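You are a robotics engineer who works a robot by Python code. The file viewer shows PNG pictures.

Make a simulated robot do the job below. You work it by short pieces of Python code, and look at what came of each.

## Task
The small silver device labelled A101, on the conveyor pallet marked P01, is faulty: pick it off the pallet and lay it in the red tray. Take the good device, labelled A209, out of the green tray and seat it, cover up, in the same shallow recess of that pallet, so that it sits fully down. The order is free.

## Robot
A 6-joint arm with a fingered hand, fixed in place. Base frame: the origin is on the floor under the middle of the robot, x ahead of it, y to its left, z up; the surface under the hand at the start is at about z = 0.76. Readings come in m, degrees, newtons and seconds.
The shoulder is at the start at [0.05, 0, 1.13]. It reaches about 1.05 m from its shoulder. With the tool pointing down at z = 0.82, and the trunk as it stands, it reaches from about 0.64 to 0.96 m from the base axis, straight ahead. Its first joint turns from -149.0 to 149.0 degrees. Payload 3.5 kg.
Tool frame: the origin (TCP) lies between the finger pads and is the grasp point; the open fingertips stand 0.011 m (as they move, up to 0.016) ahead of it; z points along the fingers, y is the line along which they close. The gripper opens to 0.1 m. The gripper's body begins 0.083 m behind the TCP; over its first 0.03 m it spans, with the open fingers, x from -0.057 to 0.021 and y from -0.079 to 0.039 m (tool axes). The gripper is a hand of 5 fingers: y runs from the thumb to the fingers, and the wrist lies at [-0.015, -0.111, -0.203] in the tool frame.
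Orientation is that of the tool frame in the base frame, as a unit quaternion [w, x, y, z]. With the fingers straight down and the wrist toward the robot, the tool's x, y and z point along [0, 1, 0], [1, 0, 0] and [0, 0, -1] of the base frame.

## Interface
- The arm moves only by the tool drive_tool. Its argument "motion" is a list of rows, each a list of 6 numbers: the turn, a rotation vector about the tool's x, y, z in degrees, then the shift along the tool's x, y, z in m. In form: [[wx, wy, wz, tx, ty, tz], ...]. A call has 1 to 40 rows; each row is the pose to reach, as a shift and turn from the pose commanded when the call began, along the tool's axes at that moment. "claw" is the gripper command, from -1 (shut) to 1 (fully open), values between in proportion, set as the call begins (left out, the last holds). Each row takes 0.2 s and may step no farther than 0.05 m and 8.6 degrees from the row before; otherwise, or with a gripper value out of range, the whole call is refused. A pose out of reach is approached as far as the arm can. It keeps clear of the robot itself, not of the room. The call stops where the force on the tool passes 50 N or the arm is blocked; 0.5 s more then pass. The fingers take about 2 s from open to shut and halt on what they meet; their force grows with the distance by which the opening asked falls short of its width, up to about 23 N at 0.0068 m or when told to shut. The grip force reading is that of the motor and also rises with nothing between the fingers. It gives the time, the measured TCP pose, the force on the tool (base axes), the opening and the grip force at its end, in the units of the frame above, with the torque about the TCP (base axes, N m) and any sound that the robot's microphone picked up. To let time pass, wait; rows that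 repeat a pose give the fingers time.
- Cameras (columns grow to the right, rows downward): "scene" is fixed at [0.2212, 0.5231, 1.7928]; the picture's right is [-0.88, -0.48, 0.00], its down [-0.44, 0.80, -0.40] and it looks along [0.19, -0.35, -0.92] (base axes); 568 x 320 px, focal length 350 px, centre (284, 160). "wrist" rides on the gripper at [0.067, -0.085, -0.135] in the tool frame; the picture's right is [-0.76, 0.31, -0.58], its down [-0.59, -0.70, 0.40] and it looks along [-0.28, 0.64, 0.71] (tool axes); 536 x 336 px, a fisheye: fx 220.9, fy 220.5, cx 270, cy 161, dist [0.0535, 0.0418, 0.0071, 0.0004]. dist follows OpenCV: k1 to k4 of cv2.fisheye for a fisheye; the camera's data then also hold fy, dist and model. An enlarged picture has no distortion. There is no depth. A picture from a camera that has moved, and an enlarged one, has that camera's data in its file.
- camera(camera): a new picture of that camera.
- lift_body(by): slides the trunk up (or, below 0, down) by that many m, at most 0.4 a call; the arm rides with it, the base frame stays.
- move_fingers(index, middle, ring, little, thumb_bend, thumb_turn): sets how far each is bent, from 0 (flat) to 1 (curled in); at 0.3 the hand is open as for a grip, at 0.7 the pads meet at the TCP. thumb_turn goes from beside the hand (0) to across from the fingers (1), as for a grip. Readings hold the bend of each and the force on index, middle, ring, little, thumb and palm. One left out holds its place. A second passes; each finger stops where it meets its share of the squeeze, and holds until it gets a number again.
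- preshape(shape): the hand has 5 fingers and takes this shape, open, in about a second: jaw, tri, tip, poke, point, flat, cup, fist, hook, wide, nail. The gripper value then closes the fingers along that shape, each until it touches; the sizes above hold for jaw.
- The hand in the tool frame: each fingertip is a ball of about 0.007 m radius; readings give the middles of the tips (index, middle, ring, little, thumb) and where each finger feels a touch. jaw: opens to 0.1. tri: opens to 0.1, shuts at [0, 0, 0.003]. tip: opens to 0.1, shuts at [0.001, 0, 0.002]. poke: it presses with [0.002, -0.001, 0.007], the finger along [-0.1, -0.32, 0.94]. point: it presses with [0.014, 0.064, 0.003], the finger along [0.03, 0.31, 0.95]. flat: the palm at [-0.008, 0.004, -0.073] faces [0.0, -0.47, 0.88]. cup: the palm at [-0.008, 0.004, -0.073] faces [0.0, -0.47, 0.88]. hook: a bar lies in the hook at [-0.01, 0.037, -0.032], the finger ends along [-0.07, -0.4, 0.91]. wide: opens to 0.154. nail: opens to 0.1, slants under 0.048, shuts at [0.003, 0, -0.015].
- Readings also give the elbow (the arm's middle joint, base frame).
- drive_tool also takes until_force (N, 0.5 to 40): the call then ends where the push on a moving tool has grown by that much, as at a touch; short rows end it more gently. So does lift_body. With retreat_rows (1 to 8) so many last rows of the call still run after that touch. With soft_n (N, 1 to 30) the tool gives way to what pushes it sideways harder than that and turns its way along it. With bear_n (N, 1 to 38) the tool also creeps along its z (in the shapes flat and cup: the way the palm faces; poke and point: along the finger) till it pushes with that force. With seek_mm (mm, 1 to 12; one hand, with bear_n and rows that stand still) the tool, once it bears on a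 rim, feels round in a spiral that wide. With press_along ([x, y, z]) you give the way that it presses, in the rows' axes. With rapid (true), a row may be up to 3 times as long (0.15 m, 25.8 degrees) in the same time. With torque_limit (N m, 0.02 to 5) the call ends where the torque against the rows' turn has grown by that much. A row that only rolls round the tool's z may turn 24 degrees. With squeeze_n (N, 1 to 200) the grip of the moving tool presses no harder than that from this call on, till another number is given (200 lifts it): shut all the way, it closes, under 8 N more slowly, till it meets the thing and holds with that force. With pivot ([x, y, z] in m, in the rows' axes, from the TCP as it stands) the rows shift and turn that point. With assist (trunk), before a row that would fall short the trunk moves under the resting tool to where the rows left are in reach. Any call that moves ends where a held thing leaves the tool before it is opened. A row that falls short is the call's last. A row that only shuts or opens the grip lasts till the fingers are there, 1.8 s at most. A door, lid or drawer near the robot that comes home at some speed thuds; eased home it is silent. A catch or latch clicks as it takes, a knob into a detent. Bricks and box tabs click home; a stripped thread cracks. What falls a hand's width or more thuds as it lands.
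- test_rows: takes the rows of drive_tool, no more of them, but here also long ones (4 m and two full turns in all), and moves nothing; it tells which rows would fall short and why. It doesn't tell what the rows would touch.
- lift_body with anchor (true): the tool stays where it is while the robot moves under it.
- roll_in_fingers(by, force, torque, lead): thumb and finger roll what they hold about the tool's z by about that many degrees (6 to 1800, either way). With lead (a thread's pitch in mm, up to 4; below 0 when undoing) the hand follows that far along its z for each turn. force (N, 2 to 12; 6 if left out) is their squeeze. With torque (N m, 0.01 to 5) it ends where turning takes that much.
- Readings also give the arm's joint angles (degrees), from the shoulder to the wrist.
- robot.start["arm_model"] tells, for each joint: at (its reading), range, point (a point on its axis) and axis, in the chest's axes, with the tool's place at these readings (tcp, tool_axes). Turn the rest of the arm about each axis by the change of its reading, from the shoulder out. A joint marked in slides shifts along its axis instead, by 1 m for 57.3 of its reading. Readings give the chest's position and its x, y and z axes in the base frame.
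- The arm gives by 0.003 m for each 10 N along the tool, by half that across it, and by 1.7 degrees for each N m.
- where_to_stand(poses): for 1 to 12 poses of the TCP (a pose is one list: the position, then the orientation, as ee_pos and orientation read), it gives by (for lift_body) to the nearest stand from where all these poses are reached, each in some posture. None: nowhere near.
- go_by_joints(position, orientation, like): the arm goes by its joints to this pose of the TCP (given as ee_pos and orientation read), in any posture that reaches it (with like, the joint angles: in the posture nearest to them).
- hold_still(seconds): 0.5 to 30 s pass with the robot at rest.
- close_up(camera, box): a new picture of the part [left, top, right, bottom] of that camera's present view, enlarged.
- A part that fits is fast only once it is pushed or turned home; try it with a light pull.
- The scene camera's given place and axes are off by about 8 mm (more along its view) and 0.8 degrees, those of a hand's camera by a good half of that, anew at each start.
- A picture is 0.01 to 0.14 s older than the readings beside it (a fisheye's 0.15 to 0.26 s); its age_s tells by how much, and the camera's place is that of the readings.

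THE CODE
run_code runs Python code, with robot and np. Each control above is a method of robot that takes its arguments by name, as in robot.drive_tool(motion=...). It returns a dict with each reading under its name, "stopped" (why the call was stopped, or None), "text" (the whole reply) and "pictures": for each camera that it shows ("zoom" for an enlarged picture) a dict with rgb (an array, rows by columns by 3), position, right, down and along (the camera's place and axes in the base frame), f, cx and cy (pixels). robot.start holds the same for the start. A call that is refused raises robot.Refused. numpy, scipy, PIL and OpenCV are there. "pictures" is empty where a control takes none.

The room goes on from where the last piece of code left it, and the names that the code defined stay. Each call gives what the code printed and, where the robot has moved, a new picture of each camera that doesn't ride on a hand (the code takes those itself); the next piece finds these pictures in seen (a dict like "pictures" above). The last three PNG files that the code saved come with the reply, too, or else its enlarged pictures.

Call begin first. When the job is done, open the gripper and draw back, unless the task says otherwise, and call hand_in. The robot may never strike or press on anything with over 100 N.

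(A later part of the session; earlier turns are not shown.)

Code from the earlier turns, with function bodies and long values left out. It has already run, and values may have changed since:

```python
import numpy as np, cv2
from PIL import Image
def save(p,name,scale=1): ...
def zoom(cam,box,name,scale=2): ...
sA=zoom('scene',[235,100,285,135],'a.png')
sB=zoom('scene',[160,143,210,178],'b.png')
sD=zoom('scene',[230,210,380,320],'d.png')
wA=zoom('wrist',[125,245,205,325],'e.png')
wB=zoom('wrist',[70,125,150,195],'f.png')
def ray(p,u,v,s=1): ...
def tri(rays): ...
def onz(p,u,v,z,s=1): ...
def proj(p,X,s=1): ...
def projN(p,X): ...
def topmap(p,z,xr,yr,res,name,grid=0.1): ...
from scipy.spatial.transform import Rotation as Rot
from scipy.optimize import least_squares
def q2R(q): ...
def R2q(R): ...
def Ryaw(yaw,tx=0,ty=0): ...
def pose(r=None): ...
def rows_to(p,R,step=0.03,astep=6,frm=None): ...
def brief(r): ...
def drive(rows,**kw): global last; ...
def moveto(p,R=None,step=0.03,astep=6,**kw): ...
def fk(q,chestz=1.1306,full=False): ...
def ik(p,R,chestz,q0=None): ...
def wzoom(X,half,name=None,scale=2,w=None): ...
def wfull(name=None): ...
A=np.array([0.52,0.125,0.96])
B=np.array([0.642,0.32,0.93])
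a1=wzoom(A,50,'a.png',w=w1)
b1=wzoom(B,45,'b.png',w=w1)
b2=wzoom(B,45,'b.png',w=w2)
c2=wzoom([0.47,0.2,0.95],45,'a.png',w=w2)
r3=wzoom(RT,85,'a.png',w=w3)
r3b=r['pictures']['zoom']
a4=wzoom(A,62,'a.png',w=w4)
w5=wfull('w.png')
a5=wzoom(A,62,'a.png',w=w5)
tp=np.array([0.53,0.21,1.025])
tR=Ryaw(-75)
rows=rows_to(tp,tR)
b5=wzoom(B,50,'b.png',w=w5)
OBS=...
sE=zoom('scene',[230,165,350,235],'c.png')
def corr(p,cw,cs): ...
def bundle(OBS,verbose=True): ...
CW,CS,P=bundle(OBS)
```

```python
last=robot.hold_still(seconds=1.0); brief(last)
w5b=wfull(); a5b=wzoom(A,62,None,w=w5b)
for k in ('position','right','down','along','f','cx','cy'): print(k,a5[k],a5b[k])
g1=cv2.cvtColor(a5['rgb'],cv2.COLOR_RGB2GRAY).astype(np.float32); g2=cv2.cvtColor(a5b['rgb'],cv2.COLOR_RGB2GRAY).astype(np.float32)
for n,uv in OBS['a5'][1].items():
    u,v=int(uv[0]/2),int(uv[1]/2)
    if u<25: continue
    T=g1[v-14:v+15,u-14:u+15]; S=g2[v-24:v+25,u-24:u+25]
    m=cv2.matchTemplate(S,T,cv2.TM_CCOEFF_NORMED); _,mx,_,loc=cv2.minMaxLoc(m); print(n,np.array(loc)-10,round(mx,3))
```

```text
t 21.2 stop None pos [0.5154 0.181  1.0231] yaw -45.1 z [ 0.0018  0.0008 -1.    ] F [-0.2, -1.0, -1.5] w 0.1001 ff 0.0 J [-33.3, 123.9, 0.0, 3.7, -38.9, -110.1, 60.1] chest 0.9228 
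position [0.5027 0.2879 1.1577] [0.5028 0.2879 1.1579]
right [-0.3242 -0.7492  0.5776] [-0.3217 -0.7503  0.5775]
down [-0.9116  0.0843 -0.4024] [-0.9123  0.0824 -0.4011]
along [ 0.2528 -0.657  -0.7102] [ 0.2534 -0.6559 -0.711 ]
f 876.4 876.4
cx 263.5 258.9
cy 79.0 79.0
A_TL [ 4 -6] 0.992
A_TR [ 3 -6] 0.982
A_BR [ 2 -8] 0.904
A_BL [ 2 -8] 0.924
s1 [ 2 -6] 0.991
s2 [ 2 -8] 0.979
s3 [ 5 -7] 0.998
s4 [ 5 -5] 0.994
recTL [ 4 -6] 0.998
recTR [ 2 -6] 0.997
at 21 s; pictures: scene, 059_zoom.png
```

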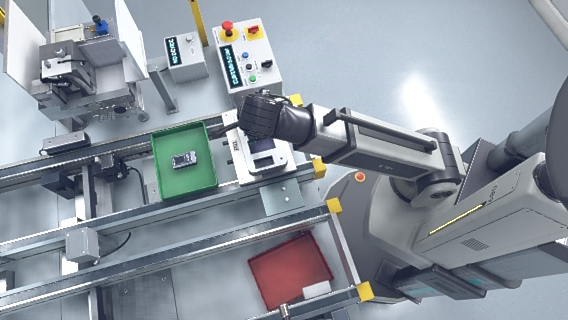

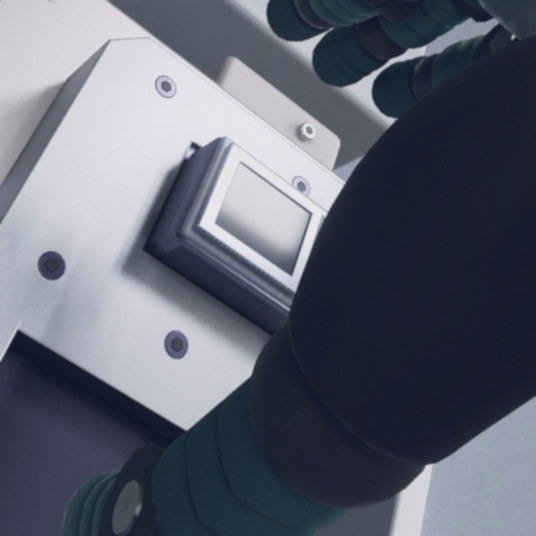

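```python
Z=[[0,0,0,0,0,0]]
for shp in ('tri','jaw'):
    last=robot.preshape(shape=shp)
    print(shp,last['grip_width'],last['fingertips'])
    for c in (0.2,0.0,-0.32,-0.45):
        last=robot.drive_tool(motion=Z*3,claw=c)
        print(c,last['grip_width'],last['fingertips'],last['bend'])
    last=robot.drive_tool(motion=Z*3,claw=-0.32)
    last=robot.hold_still(seconds=0.6)
    wfull(shp+'.png')
```

```text
tri 0.0997 [[0.0094, 0.0545, 0.0008], [-0.0084, 0.0568, 0.0039], [-0.0241, -0.0152, -0.0346], [-0.0345, -0.0129, -0.0415], [0.0002, -0.0578, 0.0029]]
0.2 0.0603 [[0.0089, 0.0371, 0.0041], [-0.0094, 0.0369, 0.0034], [-0.0235, -0.0158, -0.042], [-0.0327, -0.0164, -0.0493], [0.0009, -0.0361, 0.0036]] [0.46, 0.46, 0.93, 0.96, 0.46, 1.0]
0.0 0.052 [[0.009, 0.0323, 0.0037], [-0.0091, 0.0321, 0.0046], [-0.0235, -0.0158, -0.042], [-0.0341, -0.0163, -0.0489], [0.0001, -0.0322, 0.0014]] [0.5, 0.5, 0.94, 0.96, 0.49, 1.0]
-0.32 0.0337 [[0.0091, 0.0242, 0.0041], [-0.009, 0.0239, 0.0043], [-0.0242, -0.0172, -0.04], [-0.0335, -0.0155, -0.0477], [-0.0003, -0.0253, 0.0028]] [0.56, 0.56, 0.93, 0.96, 0.57, 1.0]
-0.45 0.0254 [[0.0091, 0.0205, 0.0046], [-0.0088, 0.0208, 0.0045], [-0.0243, -0.0167, -0.0406], [-0.0326, -0.0161, -0.0491], [0.0004, -0.0208, 0.0029]] [0.59, 0.59, 0.94, 0.96, 0.6, 1.0]
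jaw 0.0994 [[0.0067, 0.0545, -0.0002], [-0.0114, 0.0551, 0.0033], [-0.0281, 0.052, 0.0022], [-0.0433, 0.0466, -0.0168], [0.0, -0.0565, 0.0027]]
0.2 0.0602 [[0.0054, 0.0367, 0.0038], [-0.0112, 0.0379, 0.0038], [-0.0279, 0.0376, 0.0001], [-0.0418, 0.0371, -0.0137], [-0.0003, -0.038, 0.0038]] [0.46, 0.46, 0.46, 0.47, 0.46, 1.0]
0.0 0.0498 [[0.0057, 0.0321, 0.0043], [-0.011, 0.0321, 0.0038], [-0.0281, 0.0329, 0.0003], [-0.0431, 0.034, -0.0129], [0.0002, -0.0338, 0.003]] [0.5, 0.5, 0.5, 0.5, 0.5, 1.0]
-0.32 0.0339 [[0.0062, 0.0243, 0.005], [-0.0109, 0.0241, 0.004], [-0.0277, 0.0248, 0.0001], [-0.0432, 0.0252, -0.012], [-0.0006, -0.025, 0.0029]] [0.57, 0.57, 0.56, 0.57, 0.56, 1.0]
-0.45 0.0273 [[0.0058, 0.0206, 0.004], [-0.0108, 0.0212, 0.0032], [-0.0276, 0.0221, 0.0003], [-0.0413, 0.024, -0.0127], [0.0007, -0.0213, 0.0015]] [0.59, 0.59, 0.59, 0.59, 0.59, 1.0]
at 39 s; pictures: scene, tri.png, jaw.png
```

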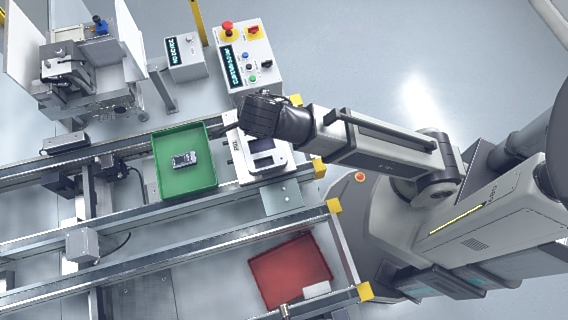

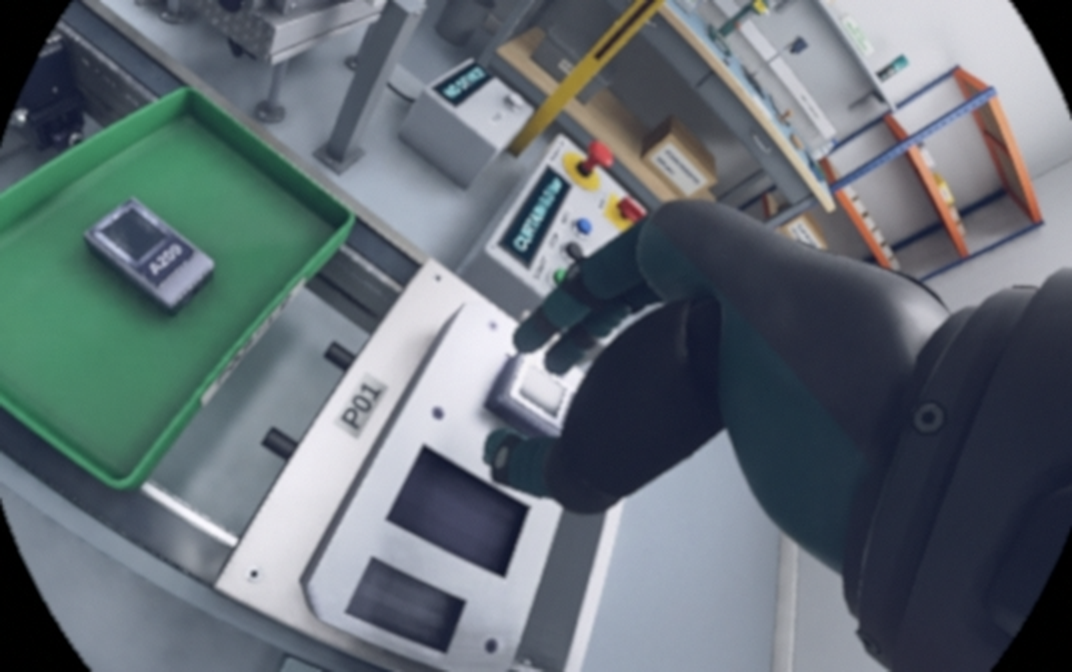

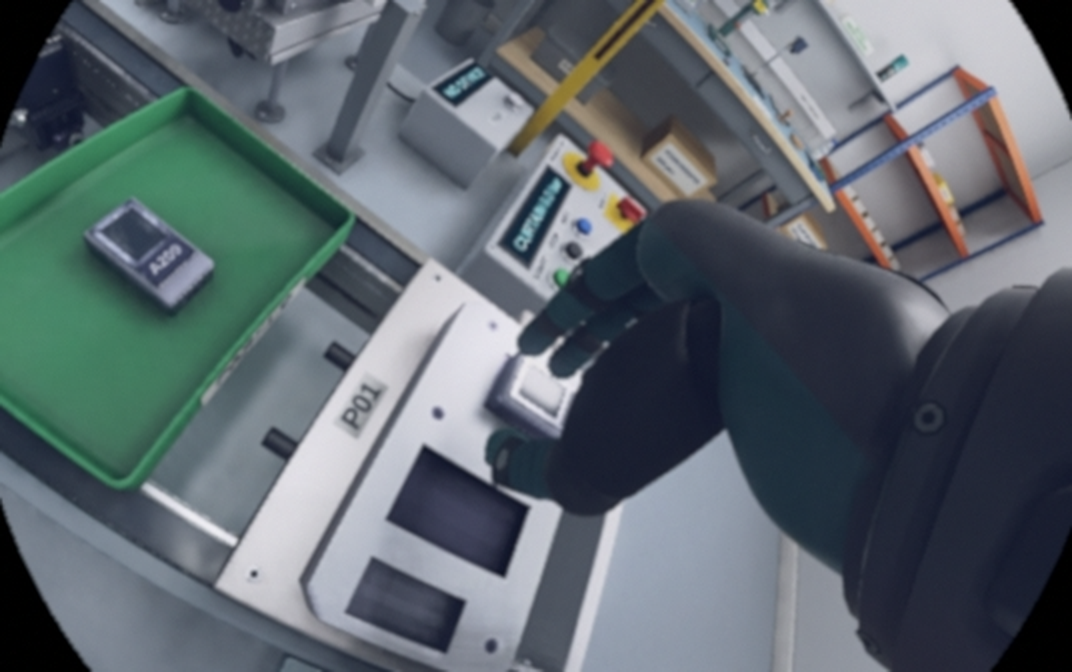

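```python
last=robot.preshape(shape='tri')
last=robot.drive_tool(motion=Z*2,claw=0.1)
def settle(t=0.6):
    global last
    last=robot.hold_still(seconds=t); return last
def cp(p): return corr(p,CW,CS)
def patch(q,X,half=0.007,res=0.0001):
    g=np.arange(-half,half+res/2,res); XX,YY=np.meshgrid(X[0]+g,X[1]+g,indexing='ij')
    uv=projN(q,np.stack([XX,YY,np.full_like(XX,X[2])],-1)).astype(np.float32)
    h,w_=q['rgb'].shape[:2]
    ok=uv[...,0].min()>0 and uv[...,1].min()>0 and uv[...,0].max()<w_ and uv[...,1].max()<h
    return cv2.remap(cv2.cvtColor(q['rgb'],cv2.COLOR_RGB2GRAY).astype(np.float32),uv[...,0]-.5,uv[...,1]-.5,cv2.INTER_CUBIC),ok
def findscrew(p,X):
    q=cp(p); X=np.array(X,float); out=None
    for it in range(3):
        im,ok=patch(q,X,0.009)
        if not ok: return None
        c=im.shape[0]//2; r=48
        T=im[c-r:c+r+1,c-r:c+r+1][::-1,::-1].copy()
        m=cv2.matchTemplate(im,T,cv2.TM_CCOEFF_NORMED); _,mx,_,loc=cv2.minMaxLoc(m)
        d=(np.array([loc[1],loc[0]])-(c-r))/2*0.0001; X[:2]+=d
    if mx<0.85 or im[c,c]>im[c,c+60]*0.8: return None
    return tuple(proj(q,X,2)),mx
CAL={}
def calview(name,tp=None,tR=None):
    if tp is not None:
        rows=rows_to(tp,tR); t=robot.test_rows(motion=rows)['text']
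        if 'every row' not in t: print(name,t); return
        drive(rows)
    settle(0.8); w=wfull(); a=wzoom([0.532,0.143,0.951],68,name+'.png',scale=1,w=w)
    o={}
    for s in ('s1','s2','s3','s4'):
        f=findscrew(a,P[s])
        if f: o[s]=f[0]
    print(name,{k:np.round(np.array(v)-proj(cp(a),P[k],2),1) for k,v in o.items()})
    CAL[name]=(a,o)
calview('k1')
calview('k2',[0.52,0.10,1.03],Ryaw(-45))
calview('k3',[0.57,0.08,1.04],Ryaw(0))
calview('k4',[0.62,0.16,1.04],Ryaw(40))
```

```text
k1 {'s1': array([15.2, -3.7]), 's2': array([-16.5,   9.4]), 's4': array([17.7, -3.7])}
t 43.2 stop None pos [0.5174 0.1014 1.0288] yaw -45.2 z [ 0.  0. -1.] F [-0.1, 0.2, 0.3] w 0.0551 ff 0.1 J [-23.9, 126.7, 0.0, 2.2, -36.0, -107.7, 51.9] chest 0.9228 
k2 {'s1': array([0.9, 3.8]), 's2': array([2. , 5.2]), 's3': array([0.8, 8.2]), 's4': array([-0.3,  7.4])}
t 46.1 stop None pos [0.5687 0.082  1.0395] yaw 0.2 z [ 0.  0. -1.] F [0.3, 0.5, 0.2] w 0.0551 ff 0.0 J [-9.3, 127.8, 0.0, 2.6, -5.5, -91.2, 7.3] chest 0.9228 
k3 {'s1': array([ 1.3, -2.3]), 's2': array([ 1.6, -0.6]), 's3': array([ 0.3, -0.4]), 's4': array([ 0.1, -1.7])}
t 48.7 stop None pos [0.6212 0.1606 1.0402] yaw 39.9 z [-0.0017 -0.0036 -1.    ] F [-0.3, -0.7, 0.5] w 0.0551 ff 0.0 J [-8.8, 122.6, 0.0, 6.6, 18.1, -89.9, -25.9] chest 0.9228 
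k4 {'s1': array([-2.3,  4.8]), 's2': array([-5. , 10.1]), 's3': array([-7.9,  9.2]), 's4': array([-5.7,  6.1])}
at 49 s; pictures: scene, k2.png, k3.png, k4.png
```

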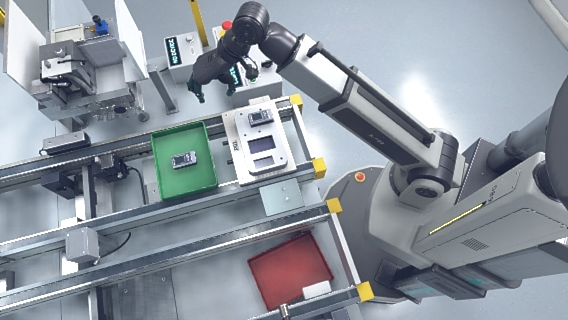

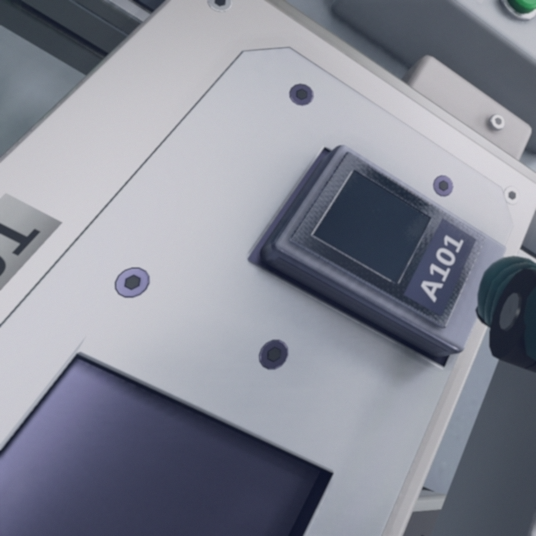

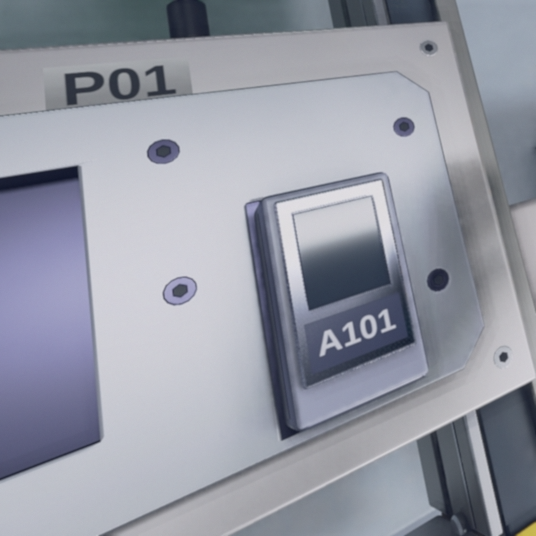

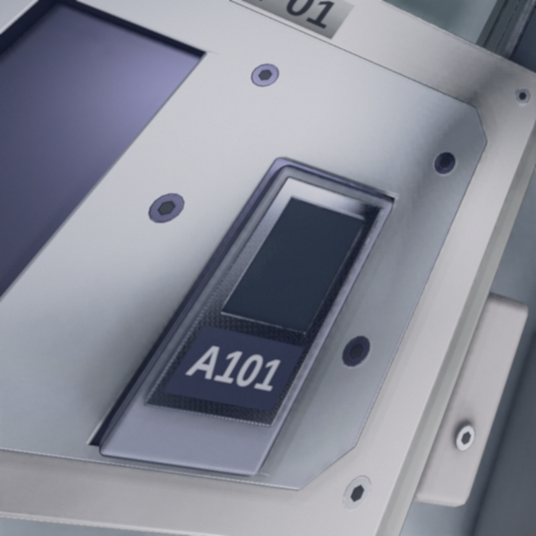

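```python
del CAL['k1'][1]['s2']
calview('k5',[0.55,0.20,1.05],Ryaw(65,25))
calview('k6',[0.52,0.12,1.04],Ryaw(10,25))
calview('k7',[0.57,0.14,1.04],Ryaw(0,0,-22))
calview('k8',[0.56,0.07,1.04],Ryaw(-20,-10,12))
```

```text
t 51.0 stop None pos [0.5507 0.1985 1.0509] yaw 65.4 z [-0.1714 -0.3826 -0.9079] F [0.1, -0.2, 0.4] w 0.0551 ff 0.0 J [-19.3, 123.8, 0.0, 9.6, 9.5, -114.9, -41.5] chest 0.9228 
k5 {'s2': array([3.4, 0.9]), 's3': array([3.4, 0.3]), 's4': array([ 3.7, -0.1])}
t 54.3 stop None pos [0.5184 0.1222 1.0415] yaw 9.8 z [-0.4196 -0.0676 -0.9052] F [-0.6, -0.6, 0.1] w 0.0551 ff 0.1 J [-12.5, 126.6, 0.0, 6.1, -0.3, -114.9, 2.7] chest 0.9228 
k6 {'s3': array([ 1.8, -3.6]), 's4': array([ 2.2, -3.8])}
t 56.6 stop None pos [0.5726 0.1389 1.0399] yaw -0.2 z [-0.0005 -0.3774 -0.926 ] F [0.0, 0.5, 0.0] w 0.0551 ff 0.1 J [-26.0, 124.2, 0.0, 4.2, -32.3, -94.5, 7.3] chest 0.9228 
k7 {'s1': array([8.5, 5.6]), 's2': array([9.3, 5.6]), 's3': array([12.9,  6. ]), 's4': array([13.4,  7.3])}
k8 would fall short: row 6, 7 (row 6: joint 3 at its end (1 is at the shoulder); short by 0.004 m and 2.0 degrees; the last pose is in reach with the trunk moved by -0.05 m; with assist the robot looks for a place from which the rows are in reach)
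fingertips at the last pose, as now bent (base frame): [[0.595, 0.067, 1.044], [0.589, 0.05, 1.041], [0.526, 0.049, 1.071], [0.522, 0.039, 1.078], [0.526, 0.083, 1.031]]
at 57 s; pictures: scene, k5.png, k6.png, k7.png
```

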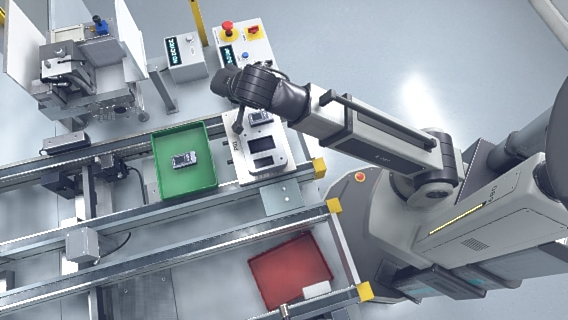

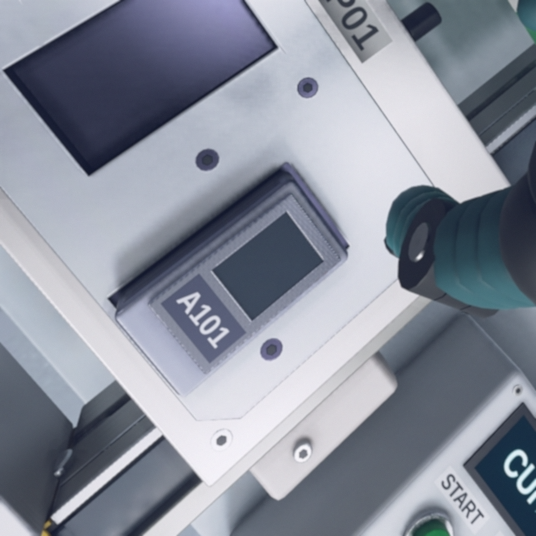

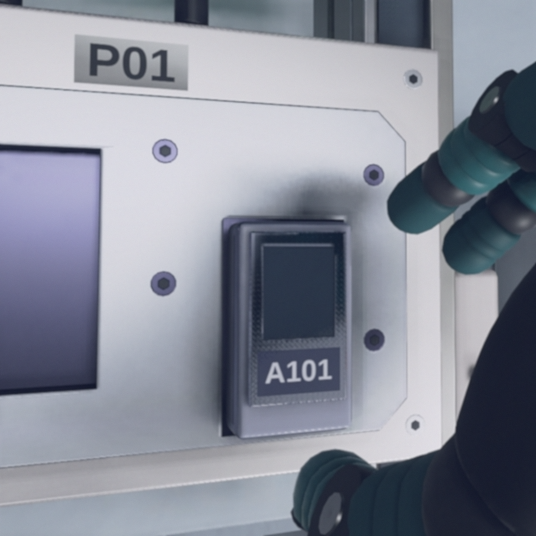

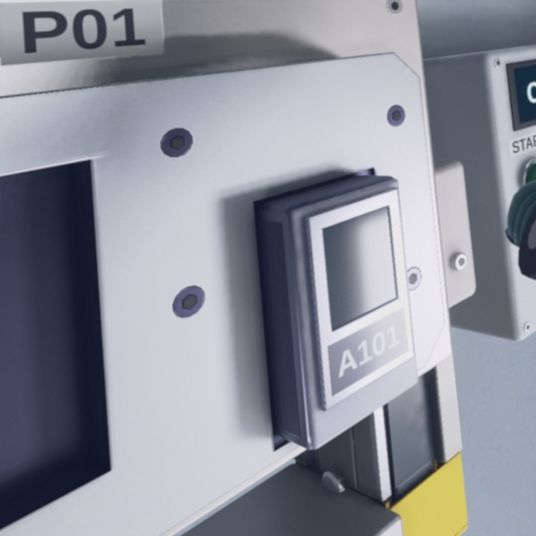

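```python
moveto([0.66,0.30,1.02],Ryaw(-45)); settle(0.8)
w=wfull('w.png'); kb1=wzoom([0.642,0.315,0.92],55,'a.png',w=w)
moveto([0.66,0.335,1.02],Ryaw(20,20)); settle(0.8)
w=wfull(); kb2=wzoom([0.642,0.315,0.92],55,'b.png',w=w)
```

```text
t 59.6 stop None pos [0.6602 0.301  1.0206] yaw -45.4 z [-0.0003 -0.0045 -1.    ] F [1.1, 0.1, -0.4] w 0.0551 ff 0.1 J [-35.3, 115.2, 0.0, 13.0, -38.0, -104.6, 67.1] chest 0.9228 
t 63.1 stop None pos [0.657  0.3337 1.0169] yaw 20.3 z [-0.3251 -0.1189 -0.9382] F [0.2, 0.0, 0.0] w 0.0551 ff 0.0 J [-27.7, 116.2, 0.0, 14.5, -2.1, -99.6, 6.8] chest 0.9228
at 64 s; pictures: scene, w.png, a.png, b.png
```

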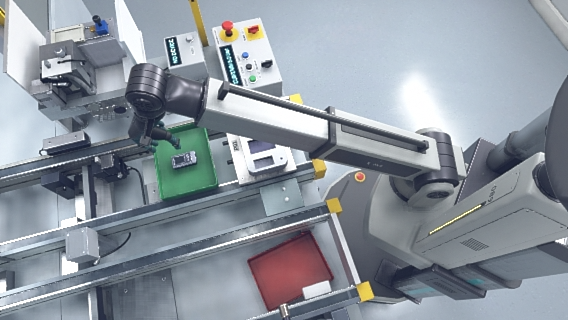

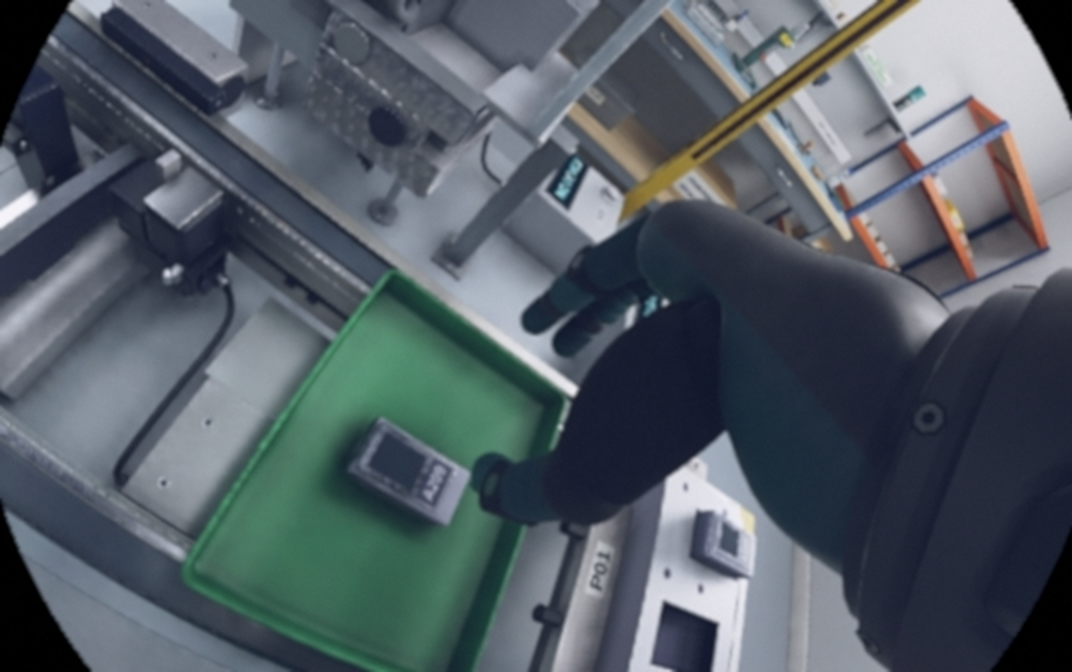

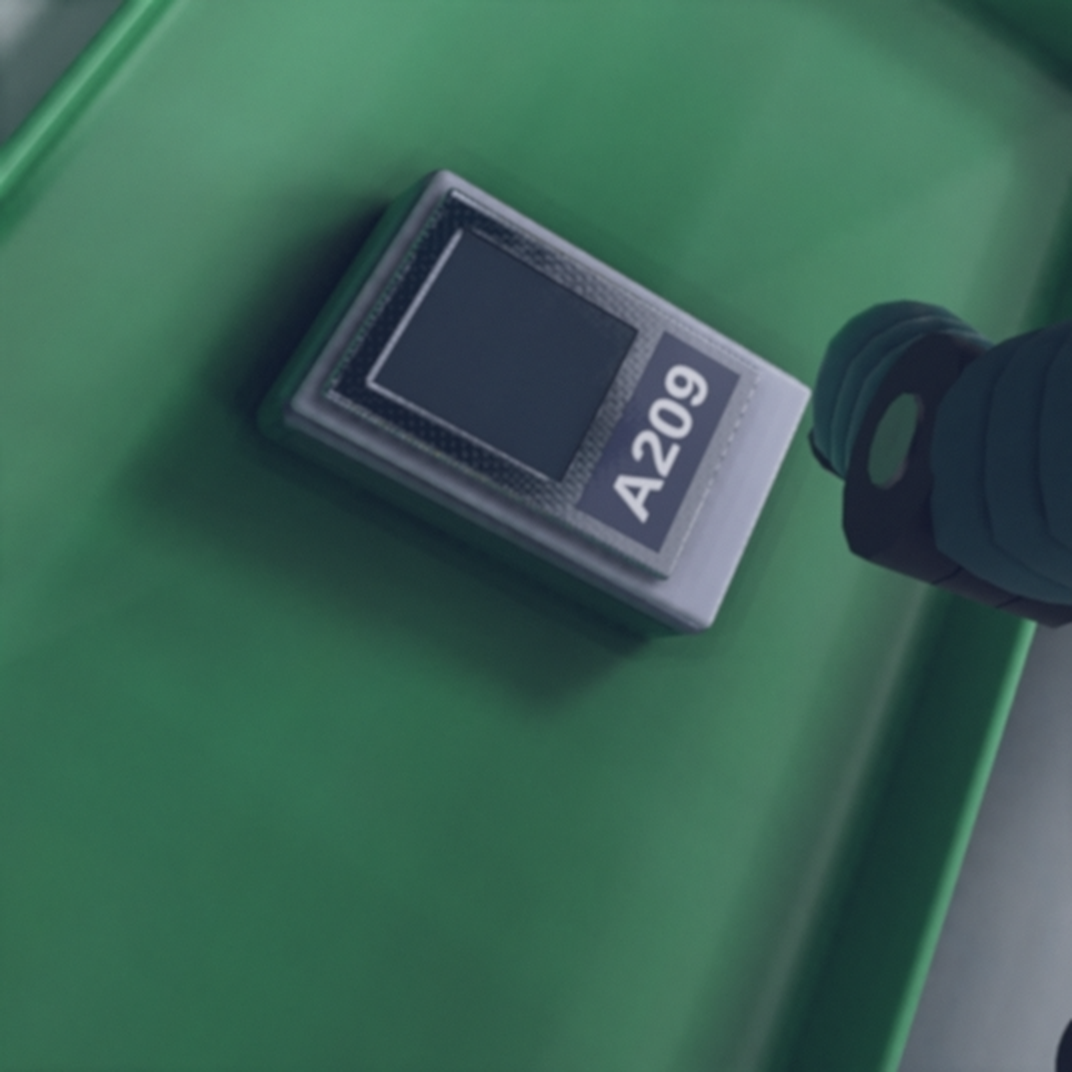

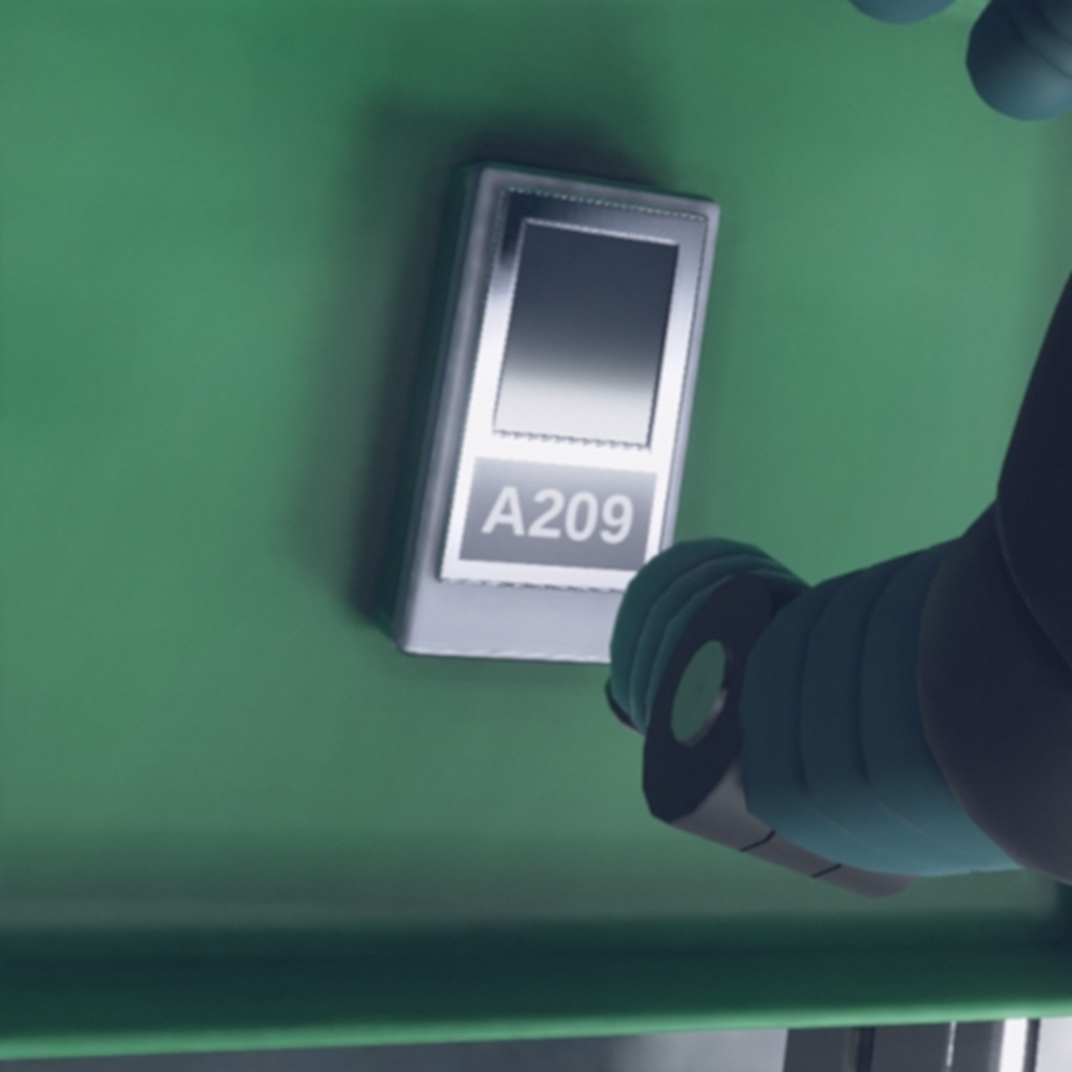

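```python
def x2(d): return {k:(2*v[0]+1,2*v[1]+1) for k,v in d.items()}
for k,(a,o) in CAL.items(): OBS[k]=(a,dict(o))
OBS['k6'][1].update(x2({'A_TL':(262.5,244.5),'A_TR':(334,244.5),'A_BR':(334,337),'A_BL':(262.5,338.5),'recTL':(222,216),'recTR':(346,215),'recBL':(221,436),'s1':(373.3,174.3),'s2':(373.7,339.3)}))
OBS['k7'][1].update(x2({'A_TL':(322,228),'A_TR':(388,205),'A_BR':(397,297),'A_BL':(333,331),'recTL':(254,201),'recTR':(373,169),'recBL':(274,450)}))
OBS['k5'][1].update(x2({'A_TL':(287,211),'A_TR':(324,261),'A_BR':(249,321),'A_BL':(212,270),'recTL':(286,161),'recBL':(108,299)}))
OBS['k2'][1].update(x2({'A_TL':(312,234),'A_TR':(354,169),'A_BR':(431,216),'A_BL':(398,284),'recTL':(248,259),'recTR':(326,148),'recBL':(444,366)}))
OBS['kb1']=(kb1,{'B_TL':(368,382),'B_TR':(464,224),'B_BR':(639,330),'B_BL':(561,484)})
OBS['kb2']=(kb2,{'B_TL':(524,220),'B_TR':(680,244),'B_BR':(649,446),'B_BL':(494,431)})
def bundle(OBS,verbose=True):
    names=sorted({n for k,(p,o) in OBS.items() for n in o})
    names=[n for n in names if sum(n in o for p,o in OBS.values())>=2]
    X0=np.array([tri([ray(p,*o[n],2) for p,o in OBS.values() if n in o])[0] for n in names])
    keys=list(OBS); gid={}; loose={}
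    for k in keys:
        p=OBS[k][0]
        if abs(p['position'][2]-1.7928)>1e-3:
            gid[k]=tuple(np.round(p['position'],4)); loose[gid[k]]=not (k[0] in 'kw')
    groups=sorted(set(gid.values())); L=np.array([loose[g] for g in groups])
    sg=np.where(L[:,None],np.array([.0015]*3+[.008]*3),np.array([.0004]*3+[.001]*3))
    def f(x,det=False):
        cw,cs=x[:6],x[6:12]; G=x[12:12+6*len(groups)].reshape(-1,6); X=x[12+6*len(groups):].reshape(-1,3); res=[]; D={}
        for k in keys:
            p,o=OBS[k]; c=cw+(G[groups.index(gid[k])] if k in gid else 0); q=corr(p,c,cs)
            ns=[n for n in o if n in names]
            E=projN(q,X[[names.index(n) for n in ns]])*2-np.array([o[n] for n in ns]); res+=list(E.ravel()/1.5)
            if det: D.update({(k,n):e for n,e in zip(ns,E)})
        res+=list(cw[:3]/0.004)+list(cw[3:]/0.008)+list(cs[:3]/0.008)+list(cs[3:]/0.014)+list((G/sg).ravel())
        return D if det else np.array(res)
    s=least_squares(f,np.r_[np.zeros(12+6*len(groups)),X0.ravel()],loss='soft_l1',f_scale=2,x_scale=0.001,max_nfev=40)
    x=s.x; P=dict(zip(names,x[12+6*len(groups):].reshape(-1,3)))
    C=np.linalg.inv(s.jac.T@s.jac); sd=np.sqrt(np.diag(C))
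    if verbose:
        print('cw',x[:3],np.degrees(x[3:6]),'sd',sd[:3]); print('cs',x[6:9],np.degrees(x[9:12]))
        G=x[12:12+6*len(groups)].reshape(-1,6)*1000
        for i,g in enumerate(groups): print([k for k in gid if gid[k]==g],np.round(G[i],1))
        D=f(x,True); print('rms',np.sqrt(np.mean([e@e for e in D.values()])),[(k,np.round(e,1)) for k,e in D.items() if np.linalg.norm(e)>4])
        sp=sd[12+6*len(groups):].reshape(-1,3)
        for i,n in enumerate(names): print(n,P[n],sp[i])
    return x[:6],x[6:12],P
CW,CS,P=bundle(OBS)
def frame(pre):
    TL,TR,BR,BL=[P[pre+k] for k in ('TL','TR','BR','BL')]
    c=(TL+TR+BR+BL)/4; l=(TL+TR-BL-BR)/2; wv=(TL+BL-TR-BR)/2
    print(pre,'c',c,'len',np.linalg.norm(l),'w',np.linalg.norm(wv),'ang',np.degrees(np.arctan2(l[1],l[0])),np.degrees(np.arctan2(wv[1],wv[0]))-90)
    return c
cA=frame('A_'); cB=frame('B_')
l=P['recTL']-P['recBL']; wv=P['recTL']-P['recTR']; print('rec',np.linalg.norm(l),np.linalg.norm(wv),np.degrees(np.arctan2(l[1],l[0])),np.degrees(np.arctan2(wv[1],wv[0]))-90,(P['recBL']+P['recTR'])/2)
```

```text
cw [-0.0029 -0.0018  0.0005] [ 0.3477 -0.5094  0.4237] sd [0.0006 0.0006 0.001 ]
cs [ 0.012   0.0009 -0.0011] [-0.128   0.5949 -0.0143]
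['r3'] [ 0.2 -1.1  1.2 -1.3 -3.8 -1.6]
['c2', 'b2'] [-0.5  0.7  1.3 -1.2 -0.   1.1]
['a4'] [ 0.1  0.1 -0.8 -0.4  0.4  0.2]
['k5'] [ 0.3  0.1  0.1 -0.2  0.6  0. ]
['k3'] [-0.1 -0.   0.1  0.1 -0.2  0.1]
['k7'] [ 0.6 -0.  -0.7 -0.1  0.4 -0.6]
['k6'] [-0.4 -0.3  0.2  0.5 -0.2  0.3]
['a5', 'b5'] [ -0.9   0.1  -0.6  -1.6  -4.3 -14. ]
['k1'] [ 0.4 -0.3  0.3  0.7  0.6 -0.2]
['k2'] [-0.1  0.8 -0.1 -0.9 -0.3 -0.1]
['k4'] [-0.   0.9  0.  -0.9 -0.   0.1]
['wA', 'wB'] [-0.3 -0.1 -0.2  0.2 -0.9  0.3]
['a1', 'b1'] [-1.3 -0.4  0.3 -4.1  3.3 -6.8]
['kb2'] [-0.4 -0.5 -0.1  0.5 -0.6  0.5]
['kb1'] [ 0.3 -0.1  0.2  0.2  0.5 -0.1]
rms 1.6709630854088247 [(('wB', 'B_BL'), array([ 3.6, -2.1])), (('k5', 'A_BR'), array([ 4.2, -0.2])), (('k6', 'recTR'), array([-5.1,  8.4]))]
A_BL [0.505  0.1284 0.9713] [0.0003 0.0005 0.001 ]
A_BR [0.5199 0.1129 0.9702] [0.0003 0.0005 0.0011]
A_TL [0.5241 0.1477 0.9712] [0.0003 0.0004 0.001 ]
A_TR [0.5392 0.1323 0.9705] [0.0003 0.0004 0.0011]
B_BL [0.6356 0.3221 0.9244] [0.0004 0.0005 0.0012]
B_BR [0.6511 0.3066 0.9234] [0.0004 0.0005 0.0012]
B_TL [0.6551 0.3417 0.9243] [0.0004 0.0005 0.0013]
B_TR [0.6707 0.3261 0.9238] [0.0005 0.0005 0.0013]
bigBR [0.4643 0.1502 0.9523] [0.0004 0.0005 0.0012]
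bigTR [0.5134 0.1991 0.9529] [0.0003 0.0004 0.0011]
blk1 [0.1636 0.405  0.8878] [0.0012 0.0012 0.0036]
blk2 [0.2111 0.4515 0.8892] [0.001  0.0011 0.0035]
bolt1 [0.3485 0.2787 0.9124] [0.0007 0.001  0.0036]
bolt2 [0.3691 0.2583 0.9128] [0.0007 0.0012 0.0039]
bs [0.5244 0.0524 0.9225] [0.0004 0.0007 0.0016]
bs2 [0.4756 0.288  0.9228] [0.0005 0.0006 0.0019]
pl1 [0.2995 0.27   0.9029] [0.0007 0.0011 0.0035]
pl2 [0.3716 0.3428 0.9065] [0.0008 0.0009 0.0033]
pl3 [0.4284 0.285  0.9064] [0.001 0.001 0.004]
recBL [0.4771 0.1132 0.9531] [0.0003 0.0005 0.0011]
recTL [0.5241 0.1602 0.9535] [0.0003 0.0004 0.0011]
recTR [0.5516 0.1323 0.9522] [0.0003 0.0005 0.0011]
red1 [0.3764 0.4521 0.7852] [0.0011 0.001  0.005 ]
red3 [0.1431 0.3795 0.7814] [0.0016 0.0014 0.0051]
red4 [0.2605 0.5365 0.7896] [0.0012 0.0013 0.0049]
s1 [0.5697 0.1358 0.9526] [0.0003 0.0004 0.0011]
s2 [0.5309 0.0972 0.9529] [0.0003 0.0005 0.0011]
s3 [0.4979 0.1585 0.953 ] [0.0003 0.0004 0.001 ]
s4 [0.5261 0.1866 0.953 ] [0.0003 0.0004 0.0011]
seamF [0.1122 0.4048 0.8984] [0.0013 0.0013 0.0035]
seamN [0.2501 0.2681 0.8997] [0.0008 0.0012 0.0035]
A_ c [0.5221 0.1304 0.9708] len 0.02725426648981357 w 0.021584413233820376 ang 45.161382498795575 44.20593431955743
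B_ c [0.6531 0.3241 0.924 ] len 0.027620300962199033 w 0.021973017796945205 ang 45.026967790062514 44.999570182197346
rec 0.06640051537150267 0.03917498020898325 45.01743020222079 44.57562918274181 [0.5144 0.1227 0.9527]
at 64 s; pictures: none, as the robot has not moved
```

```python
U=np.array([1,1,0])/2**.5; V=np.array([-1,1,0])/2**.5; ZZ=np.array([0,0,1.])
def uvz(X): return np.array([X@U,X@V,X[2]])
def fromuv(u,v,z): return u*U+v*V+z*ZZ
def rect(p,c,z,hu=0.045,hv=0.03,res=0.00015,grid=0.01,q=None):
    q=q or cp(p)
    us=np.arange(hu,-hu,-res); vs=np.arange(hv,-hv,-res); UU,VV=np.meshgrid(us,vs,indexing='ij')
    X=np.array([c[0],c[1],z])+UU[...,None]*U+VV[...,None]*V
    uv=projN(q,X).astype(np.float32)
    im=cv2.remap(q['rgb'],uv[...,0]-.5,uv[...,1]-.5,cv2.INTER_CUBIC).copy()
    if grid:
        for a in np.arange(-np.floor(hu/grid)*grid,hu,grid):
            for b in np.arange(-np.floor(hv/grid)*grid,hv+1e-6,grid):
                cv2.drawMarker(im,(int(round((hv-b)/res)),int(round((hu-a)/res))),(255,0,0) if abs(a)+abs(b)<1e-6 else (255,255,0),cv2.MARKER_CROSS,7,1)
    return im
REC=np.array([0.5144,0.1227,0.953]); BC=cB-(cA-REC)*[1,1,0]; print(BC)
ims=[rect(CAL['k6'][0],REC,0.968),rect(CAL['k3'][0],REC,0.968),rect(CAL['k5'][0],REC,0.968)]
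Image.fromarray(np.hstack(ims)).save('a.png')
ims=[rect(kb1,BC,0.9213),rect(kb2,BC,0.9213),rect(sB,BC,0.9213)]
Image.fromarray(np.hstack(ims)).save('b.png')
for n in ('red1','red3','red4','blk1','blk2','seamF','seamN','pl1','pl2'): print(n,uvz(P[n]))
```

```text
[0.6454 0.3165 0.924 ]
red1 [0.5859 0.0535 0.7852]
red3 [0.3696 0.1671 0.7814]
red4 [0.5636 0.1951 0.7896]
blk1 [0.4021 0.1707 0.8878]
blk2 [0.4685 0.17   0.8892]
seamF [0.3656 0.2069 0.8984]
seamN [0.3665 0.0127 0.8997]
pl1 [ 0.4028 -0.0209  0.9029]
pl2 [ 0.5052 -0.0204  0.9065]
at 64 s; pictures: a.png, b.png
```

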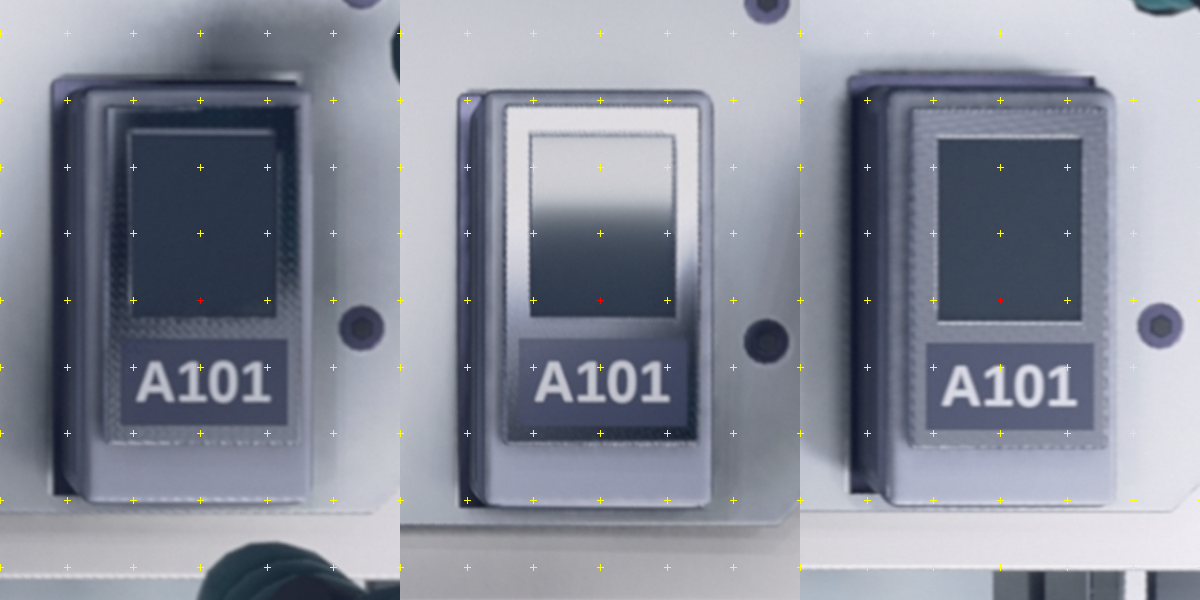

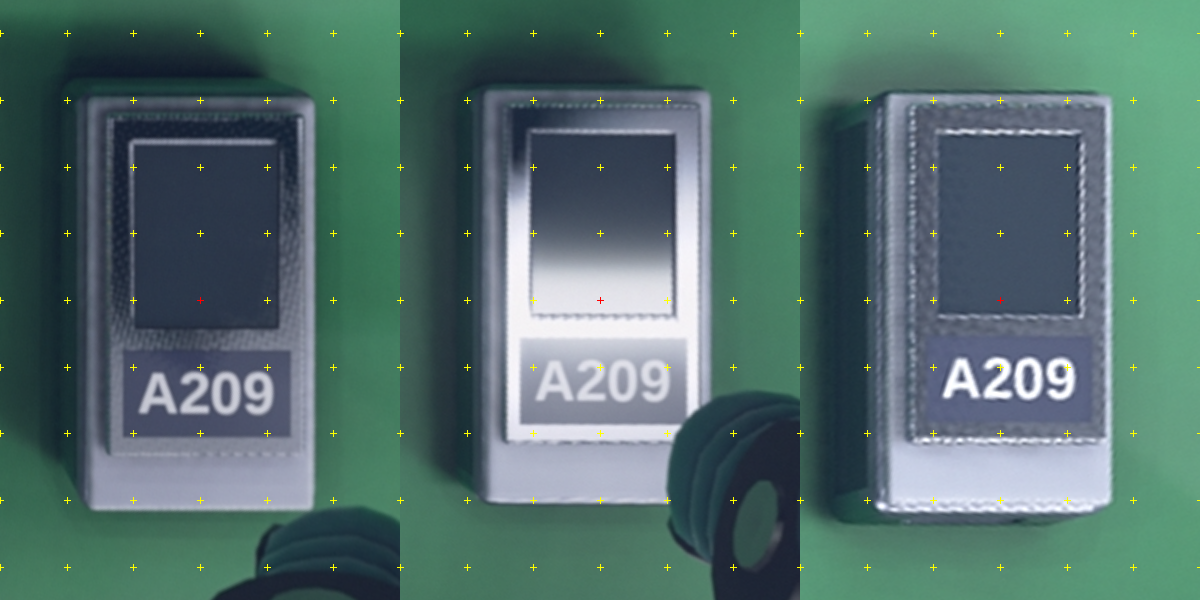

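```python
X,e=tri([ray(cp(r3b),828,437,2),ray(cp(sD),440,552,2)]); print('stub tip',X,uvz(X),e)
for n,uv in [('post foot R',(738,845)),('post foot L',(455,826))]:
    for z in (0.85,0.9): print(n,z,uvz(onz(cp(r3b),*uv,z,2)))
for n,uv in [('near in',(350,140)),('near in2',(700,30)),('far in',(850,440)),('far in2',(230,635)),('cross',(718,25)),('cross2',(868,435))]:
    print(n,uvz(onz(cp(sD),*uv,0.90,2)))
for n,uv in [('near in',(100,740)),('near in2',(1000,535)),('far in',(130,192)),('far in2',(1000,212))]:
    print(n,uvz(onz(cp(r3),*uv,0.90,2)))
for yaw in (-90,-100,-105):
  for z in (0.96,0.778):
    for cz in (1.13,1.21):
        q,ok=ik(fromuv(0.50,0.095,z),Ryaw(yaw),cz,[-69,69,0,8,-12,-103,160]); pts=fk(q,cz,True)[2]
        print(yaw,z,cz,q,ok,'wrist',uvz(pts[5]),'elbow',uvz(pts[4]))
```

```text
stub tip [0.234  0.5114 1.1398] [0.527  0.1961 1.1398] [0.0005, 0.0005]
post foot R 0.85 [0.5179 0.2801 0.85  ]
post foot R 0.9 [0.5146 0.2453 0.9   ]
post foot L 0.85 [0.4243 0.2787 0.85  ]
post foot L 0.9 [0.4312 0.244  0.9   ]
near in [0.5155 0.0219 0.9   ]
near in2 [0.3524 0.0184 0.9   ]
far in [0.3499 0.1993 0.9   ]
far in2 [0.6133 0.1983 0.9   ]
cross [0.3439 0.0185 0.9   ]
cross2 [0.342  0.1996 0.9   ]
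near in [0.3531 0.0201 0.9   ]
near in2 [0.5993 0.0196 0.9   ]
far in [0.3506 0.2015 0.9   ]
far in2 [0.6344 0.2035 0.9   ]
-90 0.96 1.13 [ -67.4   93.2    0.     5.5  -16.9 -126.9  151.3] False wrist [0.5671 0.1845 1.1627] elbow [0.4748 0.1463 1.1571]
-90 0.96 1.21 [ -67.3   85.3    0.     5.6  -15.5 -119.2  153.9] False wrist [0.5682 0.1839 1.1632] elbow [0.4759 0.146  1.1713]
-90 0.778 1.13 [ -67.3   75.4    0.     6.6  -14.3 -109.7  156.7] True wrist [0.5683 0.1841 0.9805] elbow [0.4788 0.1472 1.0057]
-90 0.778 1.21 [ -67.3   68.3    0.     8.   -13.8 -102.7  158.5] True wrist [0.5681 0.1841 0.9814] elbow [0.4821 0.1487 1.0183]
-100 0.96 1.13 [ -65.6   93.2    0.     6.   -11.1 -128.8  161.4] False wrist [0.5819 0.1707 1.1632] elbow [0.4884 0.1355 1.1575]
-100 0.96 1.21 [ -65.6   85.4    0.     6.1  -10.1 -121.1  163.2] False wrist [0.5826 0.1711 1.1635] elbow [0.4893 0.1359 1.1715]
-100 0.778 1.13 [ -65.6   75.6    0.     7.1   -9.3 -111.5  165. ] True wrist [0.583  0.1713 0.9803] elbow [0.4923 0.1371 1.0051]
-100 0.778 1.21 [ -65.6   68.6    0.     8.5   -9.  -104.5  166.2] True wrist [0.583  0.1715 0.9812] elbow [0.4959 0.1386 1.0177]
-105 0.96 1.13 [ -64.7   93.2    0.     6.2   -8.1 -129.5  166.6] False wrist [0.5884 0.1633 1.1634] elbow [0.4943 0.1295 1.1577]
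-105 0.96 1.21 [ -64.7   85.4    0.     6.3   -7.3 -121.7  167.9] False wrist [0.5891 0.1636 1.1632] elbow [0.4952 0.1299 1.1712]
-105 0.778 1.13 [ -64.7   75.7    0.     7.2   -6.7 -112.2  169.2] True wrist [0.588  0.1634 0.9809] elbow [0.4967 0.1306 1.0056]
-105 0.778 1.21 [ -64.7   68.7    0.     8.6   -6.5 -105.2  170.1] True wrist [0.5881 0.1635 0.9816] elbow [0.5004 0.132  1.0179]
at 64 s; pictures: none, as the robot has not moved
```

```python
def err(p,R):
    pp,RR=pose(); return np.array(p)-pp, np.degrees(Rot.from_matrix(R@RR.T).as_rotvec())
def goto(p,R,step=0.03,astep=6,tol=0.0006,atol=0.3,n=3,**kw):
    global last
    rows=rows_to(p,R,step,astep); t=robot.test_rows(motion=rows)['text']
    if 'every row' not in t: print(t); raise RuntimeError('reach')
    last=robot.drive_tool(motion=rows,**kw)
    if last['stopped']: brief(last); raise RuntimeError('stopped '+str(last['stopped']))
    settle(0.5)
    for i in range(n):
        e,a=err(p,R)
        if np.linalg.norm(e)<tol and np.linalg.norm(a)<atol: break
        last=robot.drive_tool(motion=rows_to(p,R)); settle(0.5)
    brief(last); print('  err',*err(p,R))
RG=Ryaw(-45)
goto([0.60,0.24,1.03],RG,n=0)
goto([REC[0],REC[1],1.01],RG)
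goto([REC[0],REC[1],0.988],RG,step=0.01)
settle(); w=wfull('w.png'); g1=wzoom(REC+[0,0,0.015],55,'a.png',w=w)
print({s:(np.round(np.array(f[0])-proj(cp(g1),P[s],2),1) if (f:=findscrew(g1,P[s])) else None) for s in ('s1','s3','s4')})
print(last['fingertips'])
```

```text
t 67.2 stop None pos [0.6025 0.2375 1.0299] yaw -44.8 z [ 0.  0. -1.] F [0.4, 0.1, 0.5] w 0.0551 ff 0.1 J [-33.3, 119.3, 0.0, 8.9, -37.7, -106.3, 62.9] chest 0.9228 
  err [-0.0025  0.0025  0.0001] [ 0.     0.    -0.178]
t 72.3 stop None pos [0.5151 0.123  1.0081] yaw -45.0 z [-0.0052  0.0022 -1.    ] F [0.0, 0.3, -0.1] w 0.0551 ff 0.1 J [-26.6, 124.5, 0.0, 1.8, -36.4, -107.5, 54.8] chest 0.9228 
  err [-0.0007 -0.0003  0.0019] [-0.124  -0.2994 -0.0282]
t 76.8 stop None pos [0.5143 0.122  0.9863] yaw -45.0 z [ 0.0029  0.0034 -1.    ] F [-0.7, 0.0, -0.5] w 0.0551 ff 0.1 J [-26.7, 122.4, 0.0, 1.0, -36.3, -105.4, 56.4] chest 0.9228 
  err [0.0001 0.0007 0.0017] [-0.1935  0.1678 -0.0282]
{'s1': None, 's3': array([ 0.6, -2.2]), 's4': None}
[[0.0089, 0.035, 0.0041], [-0.0095, 0.0352, 0.0033], [-0.0243, -0.0173, -0.0413], [-0.033, -0.0161, -0.0486], [0.0001, -0.036, 0.0042]]
at 77 s; pictures: scene, w.png, a.png
```

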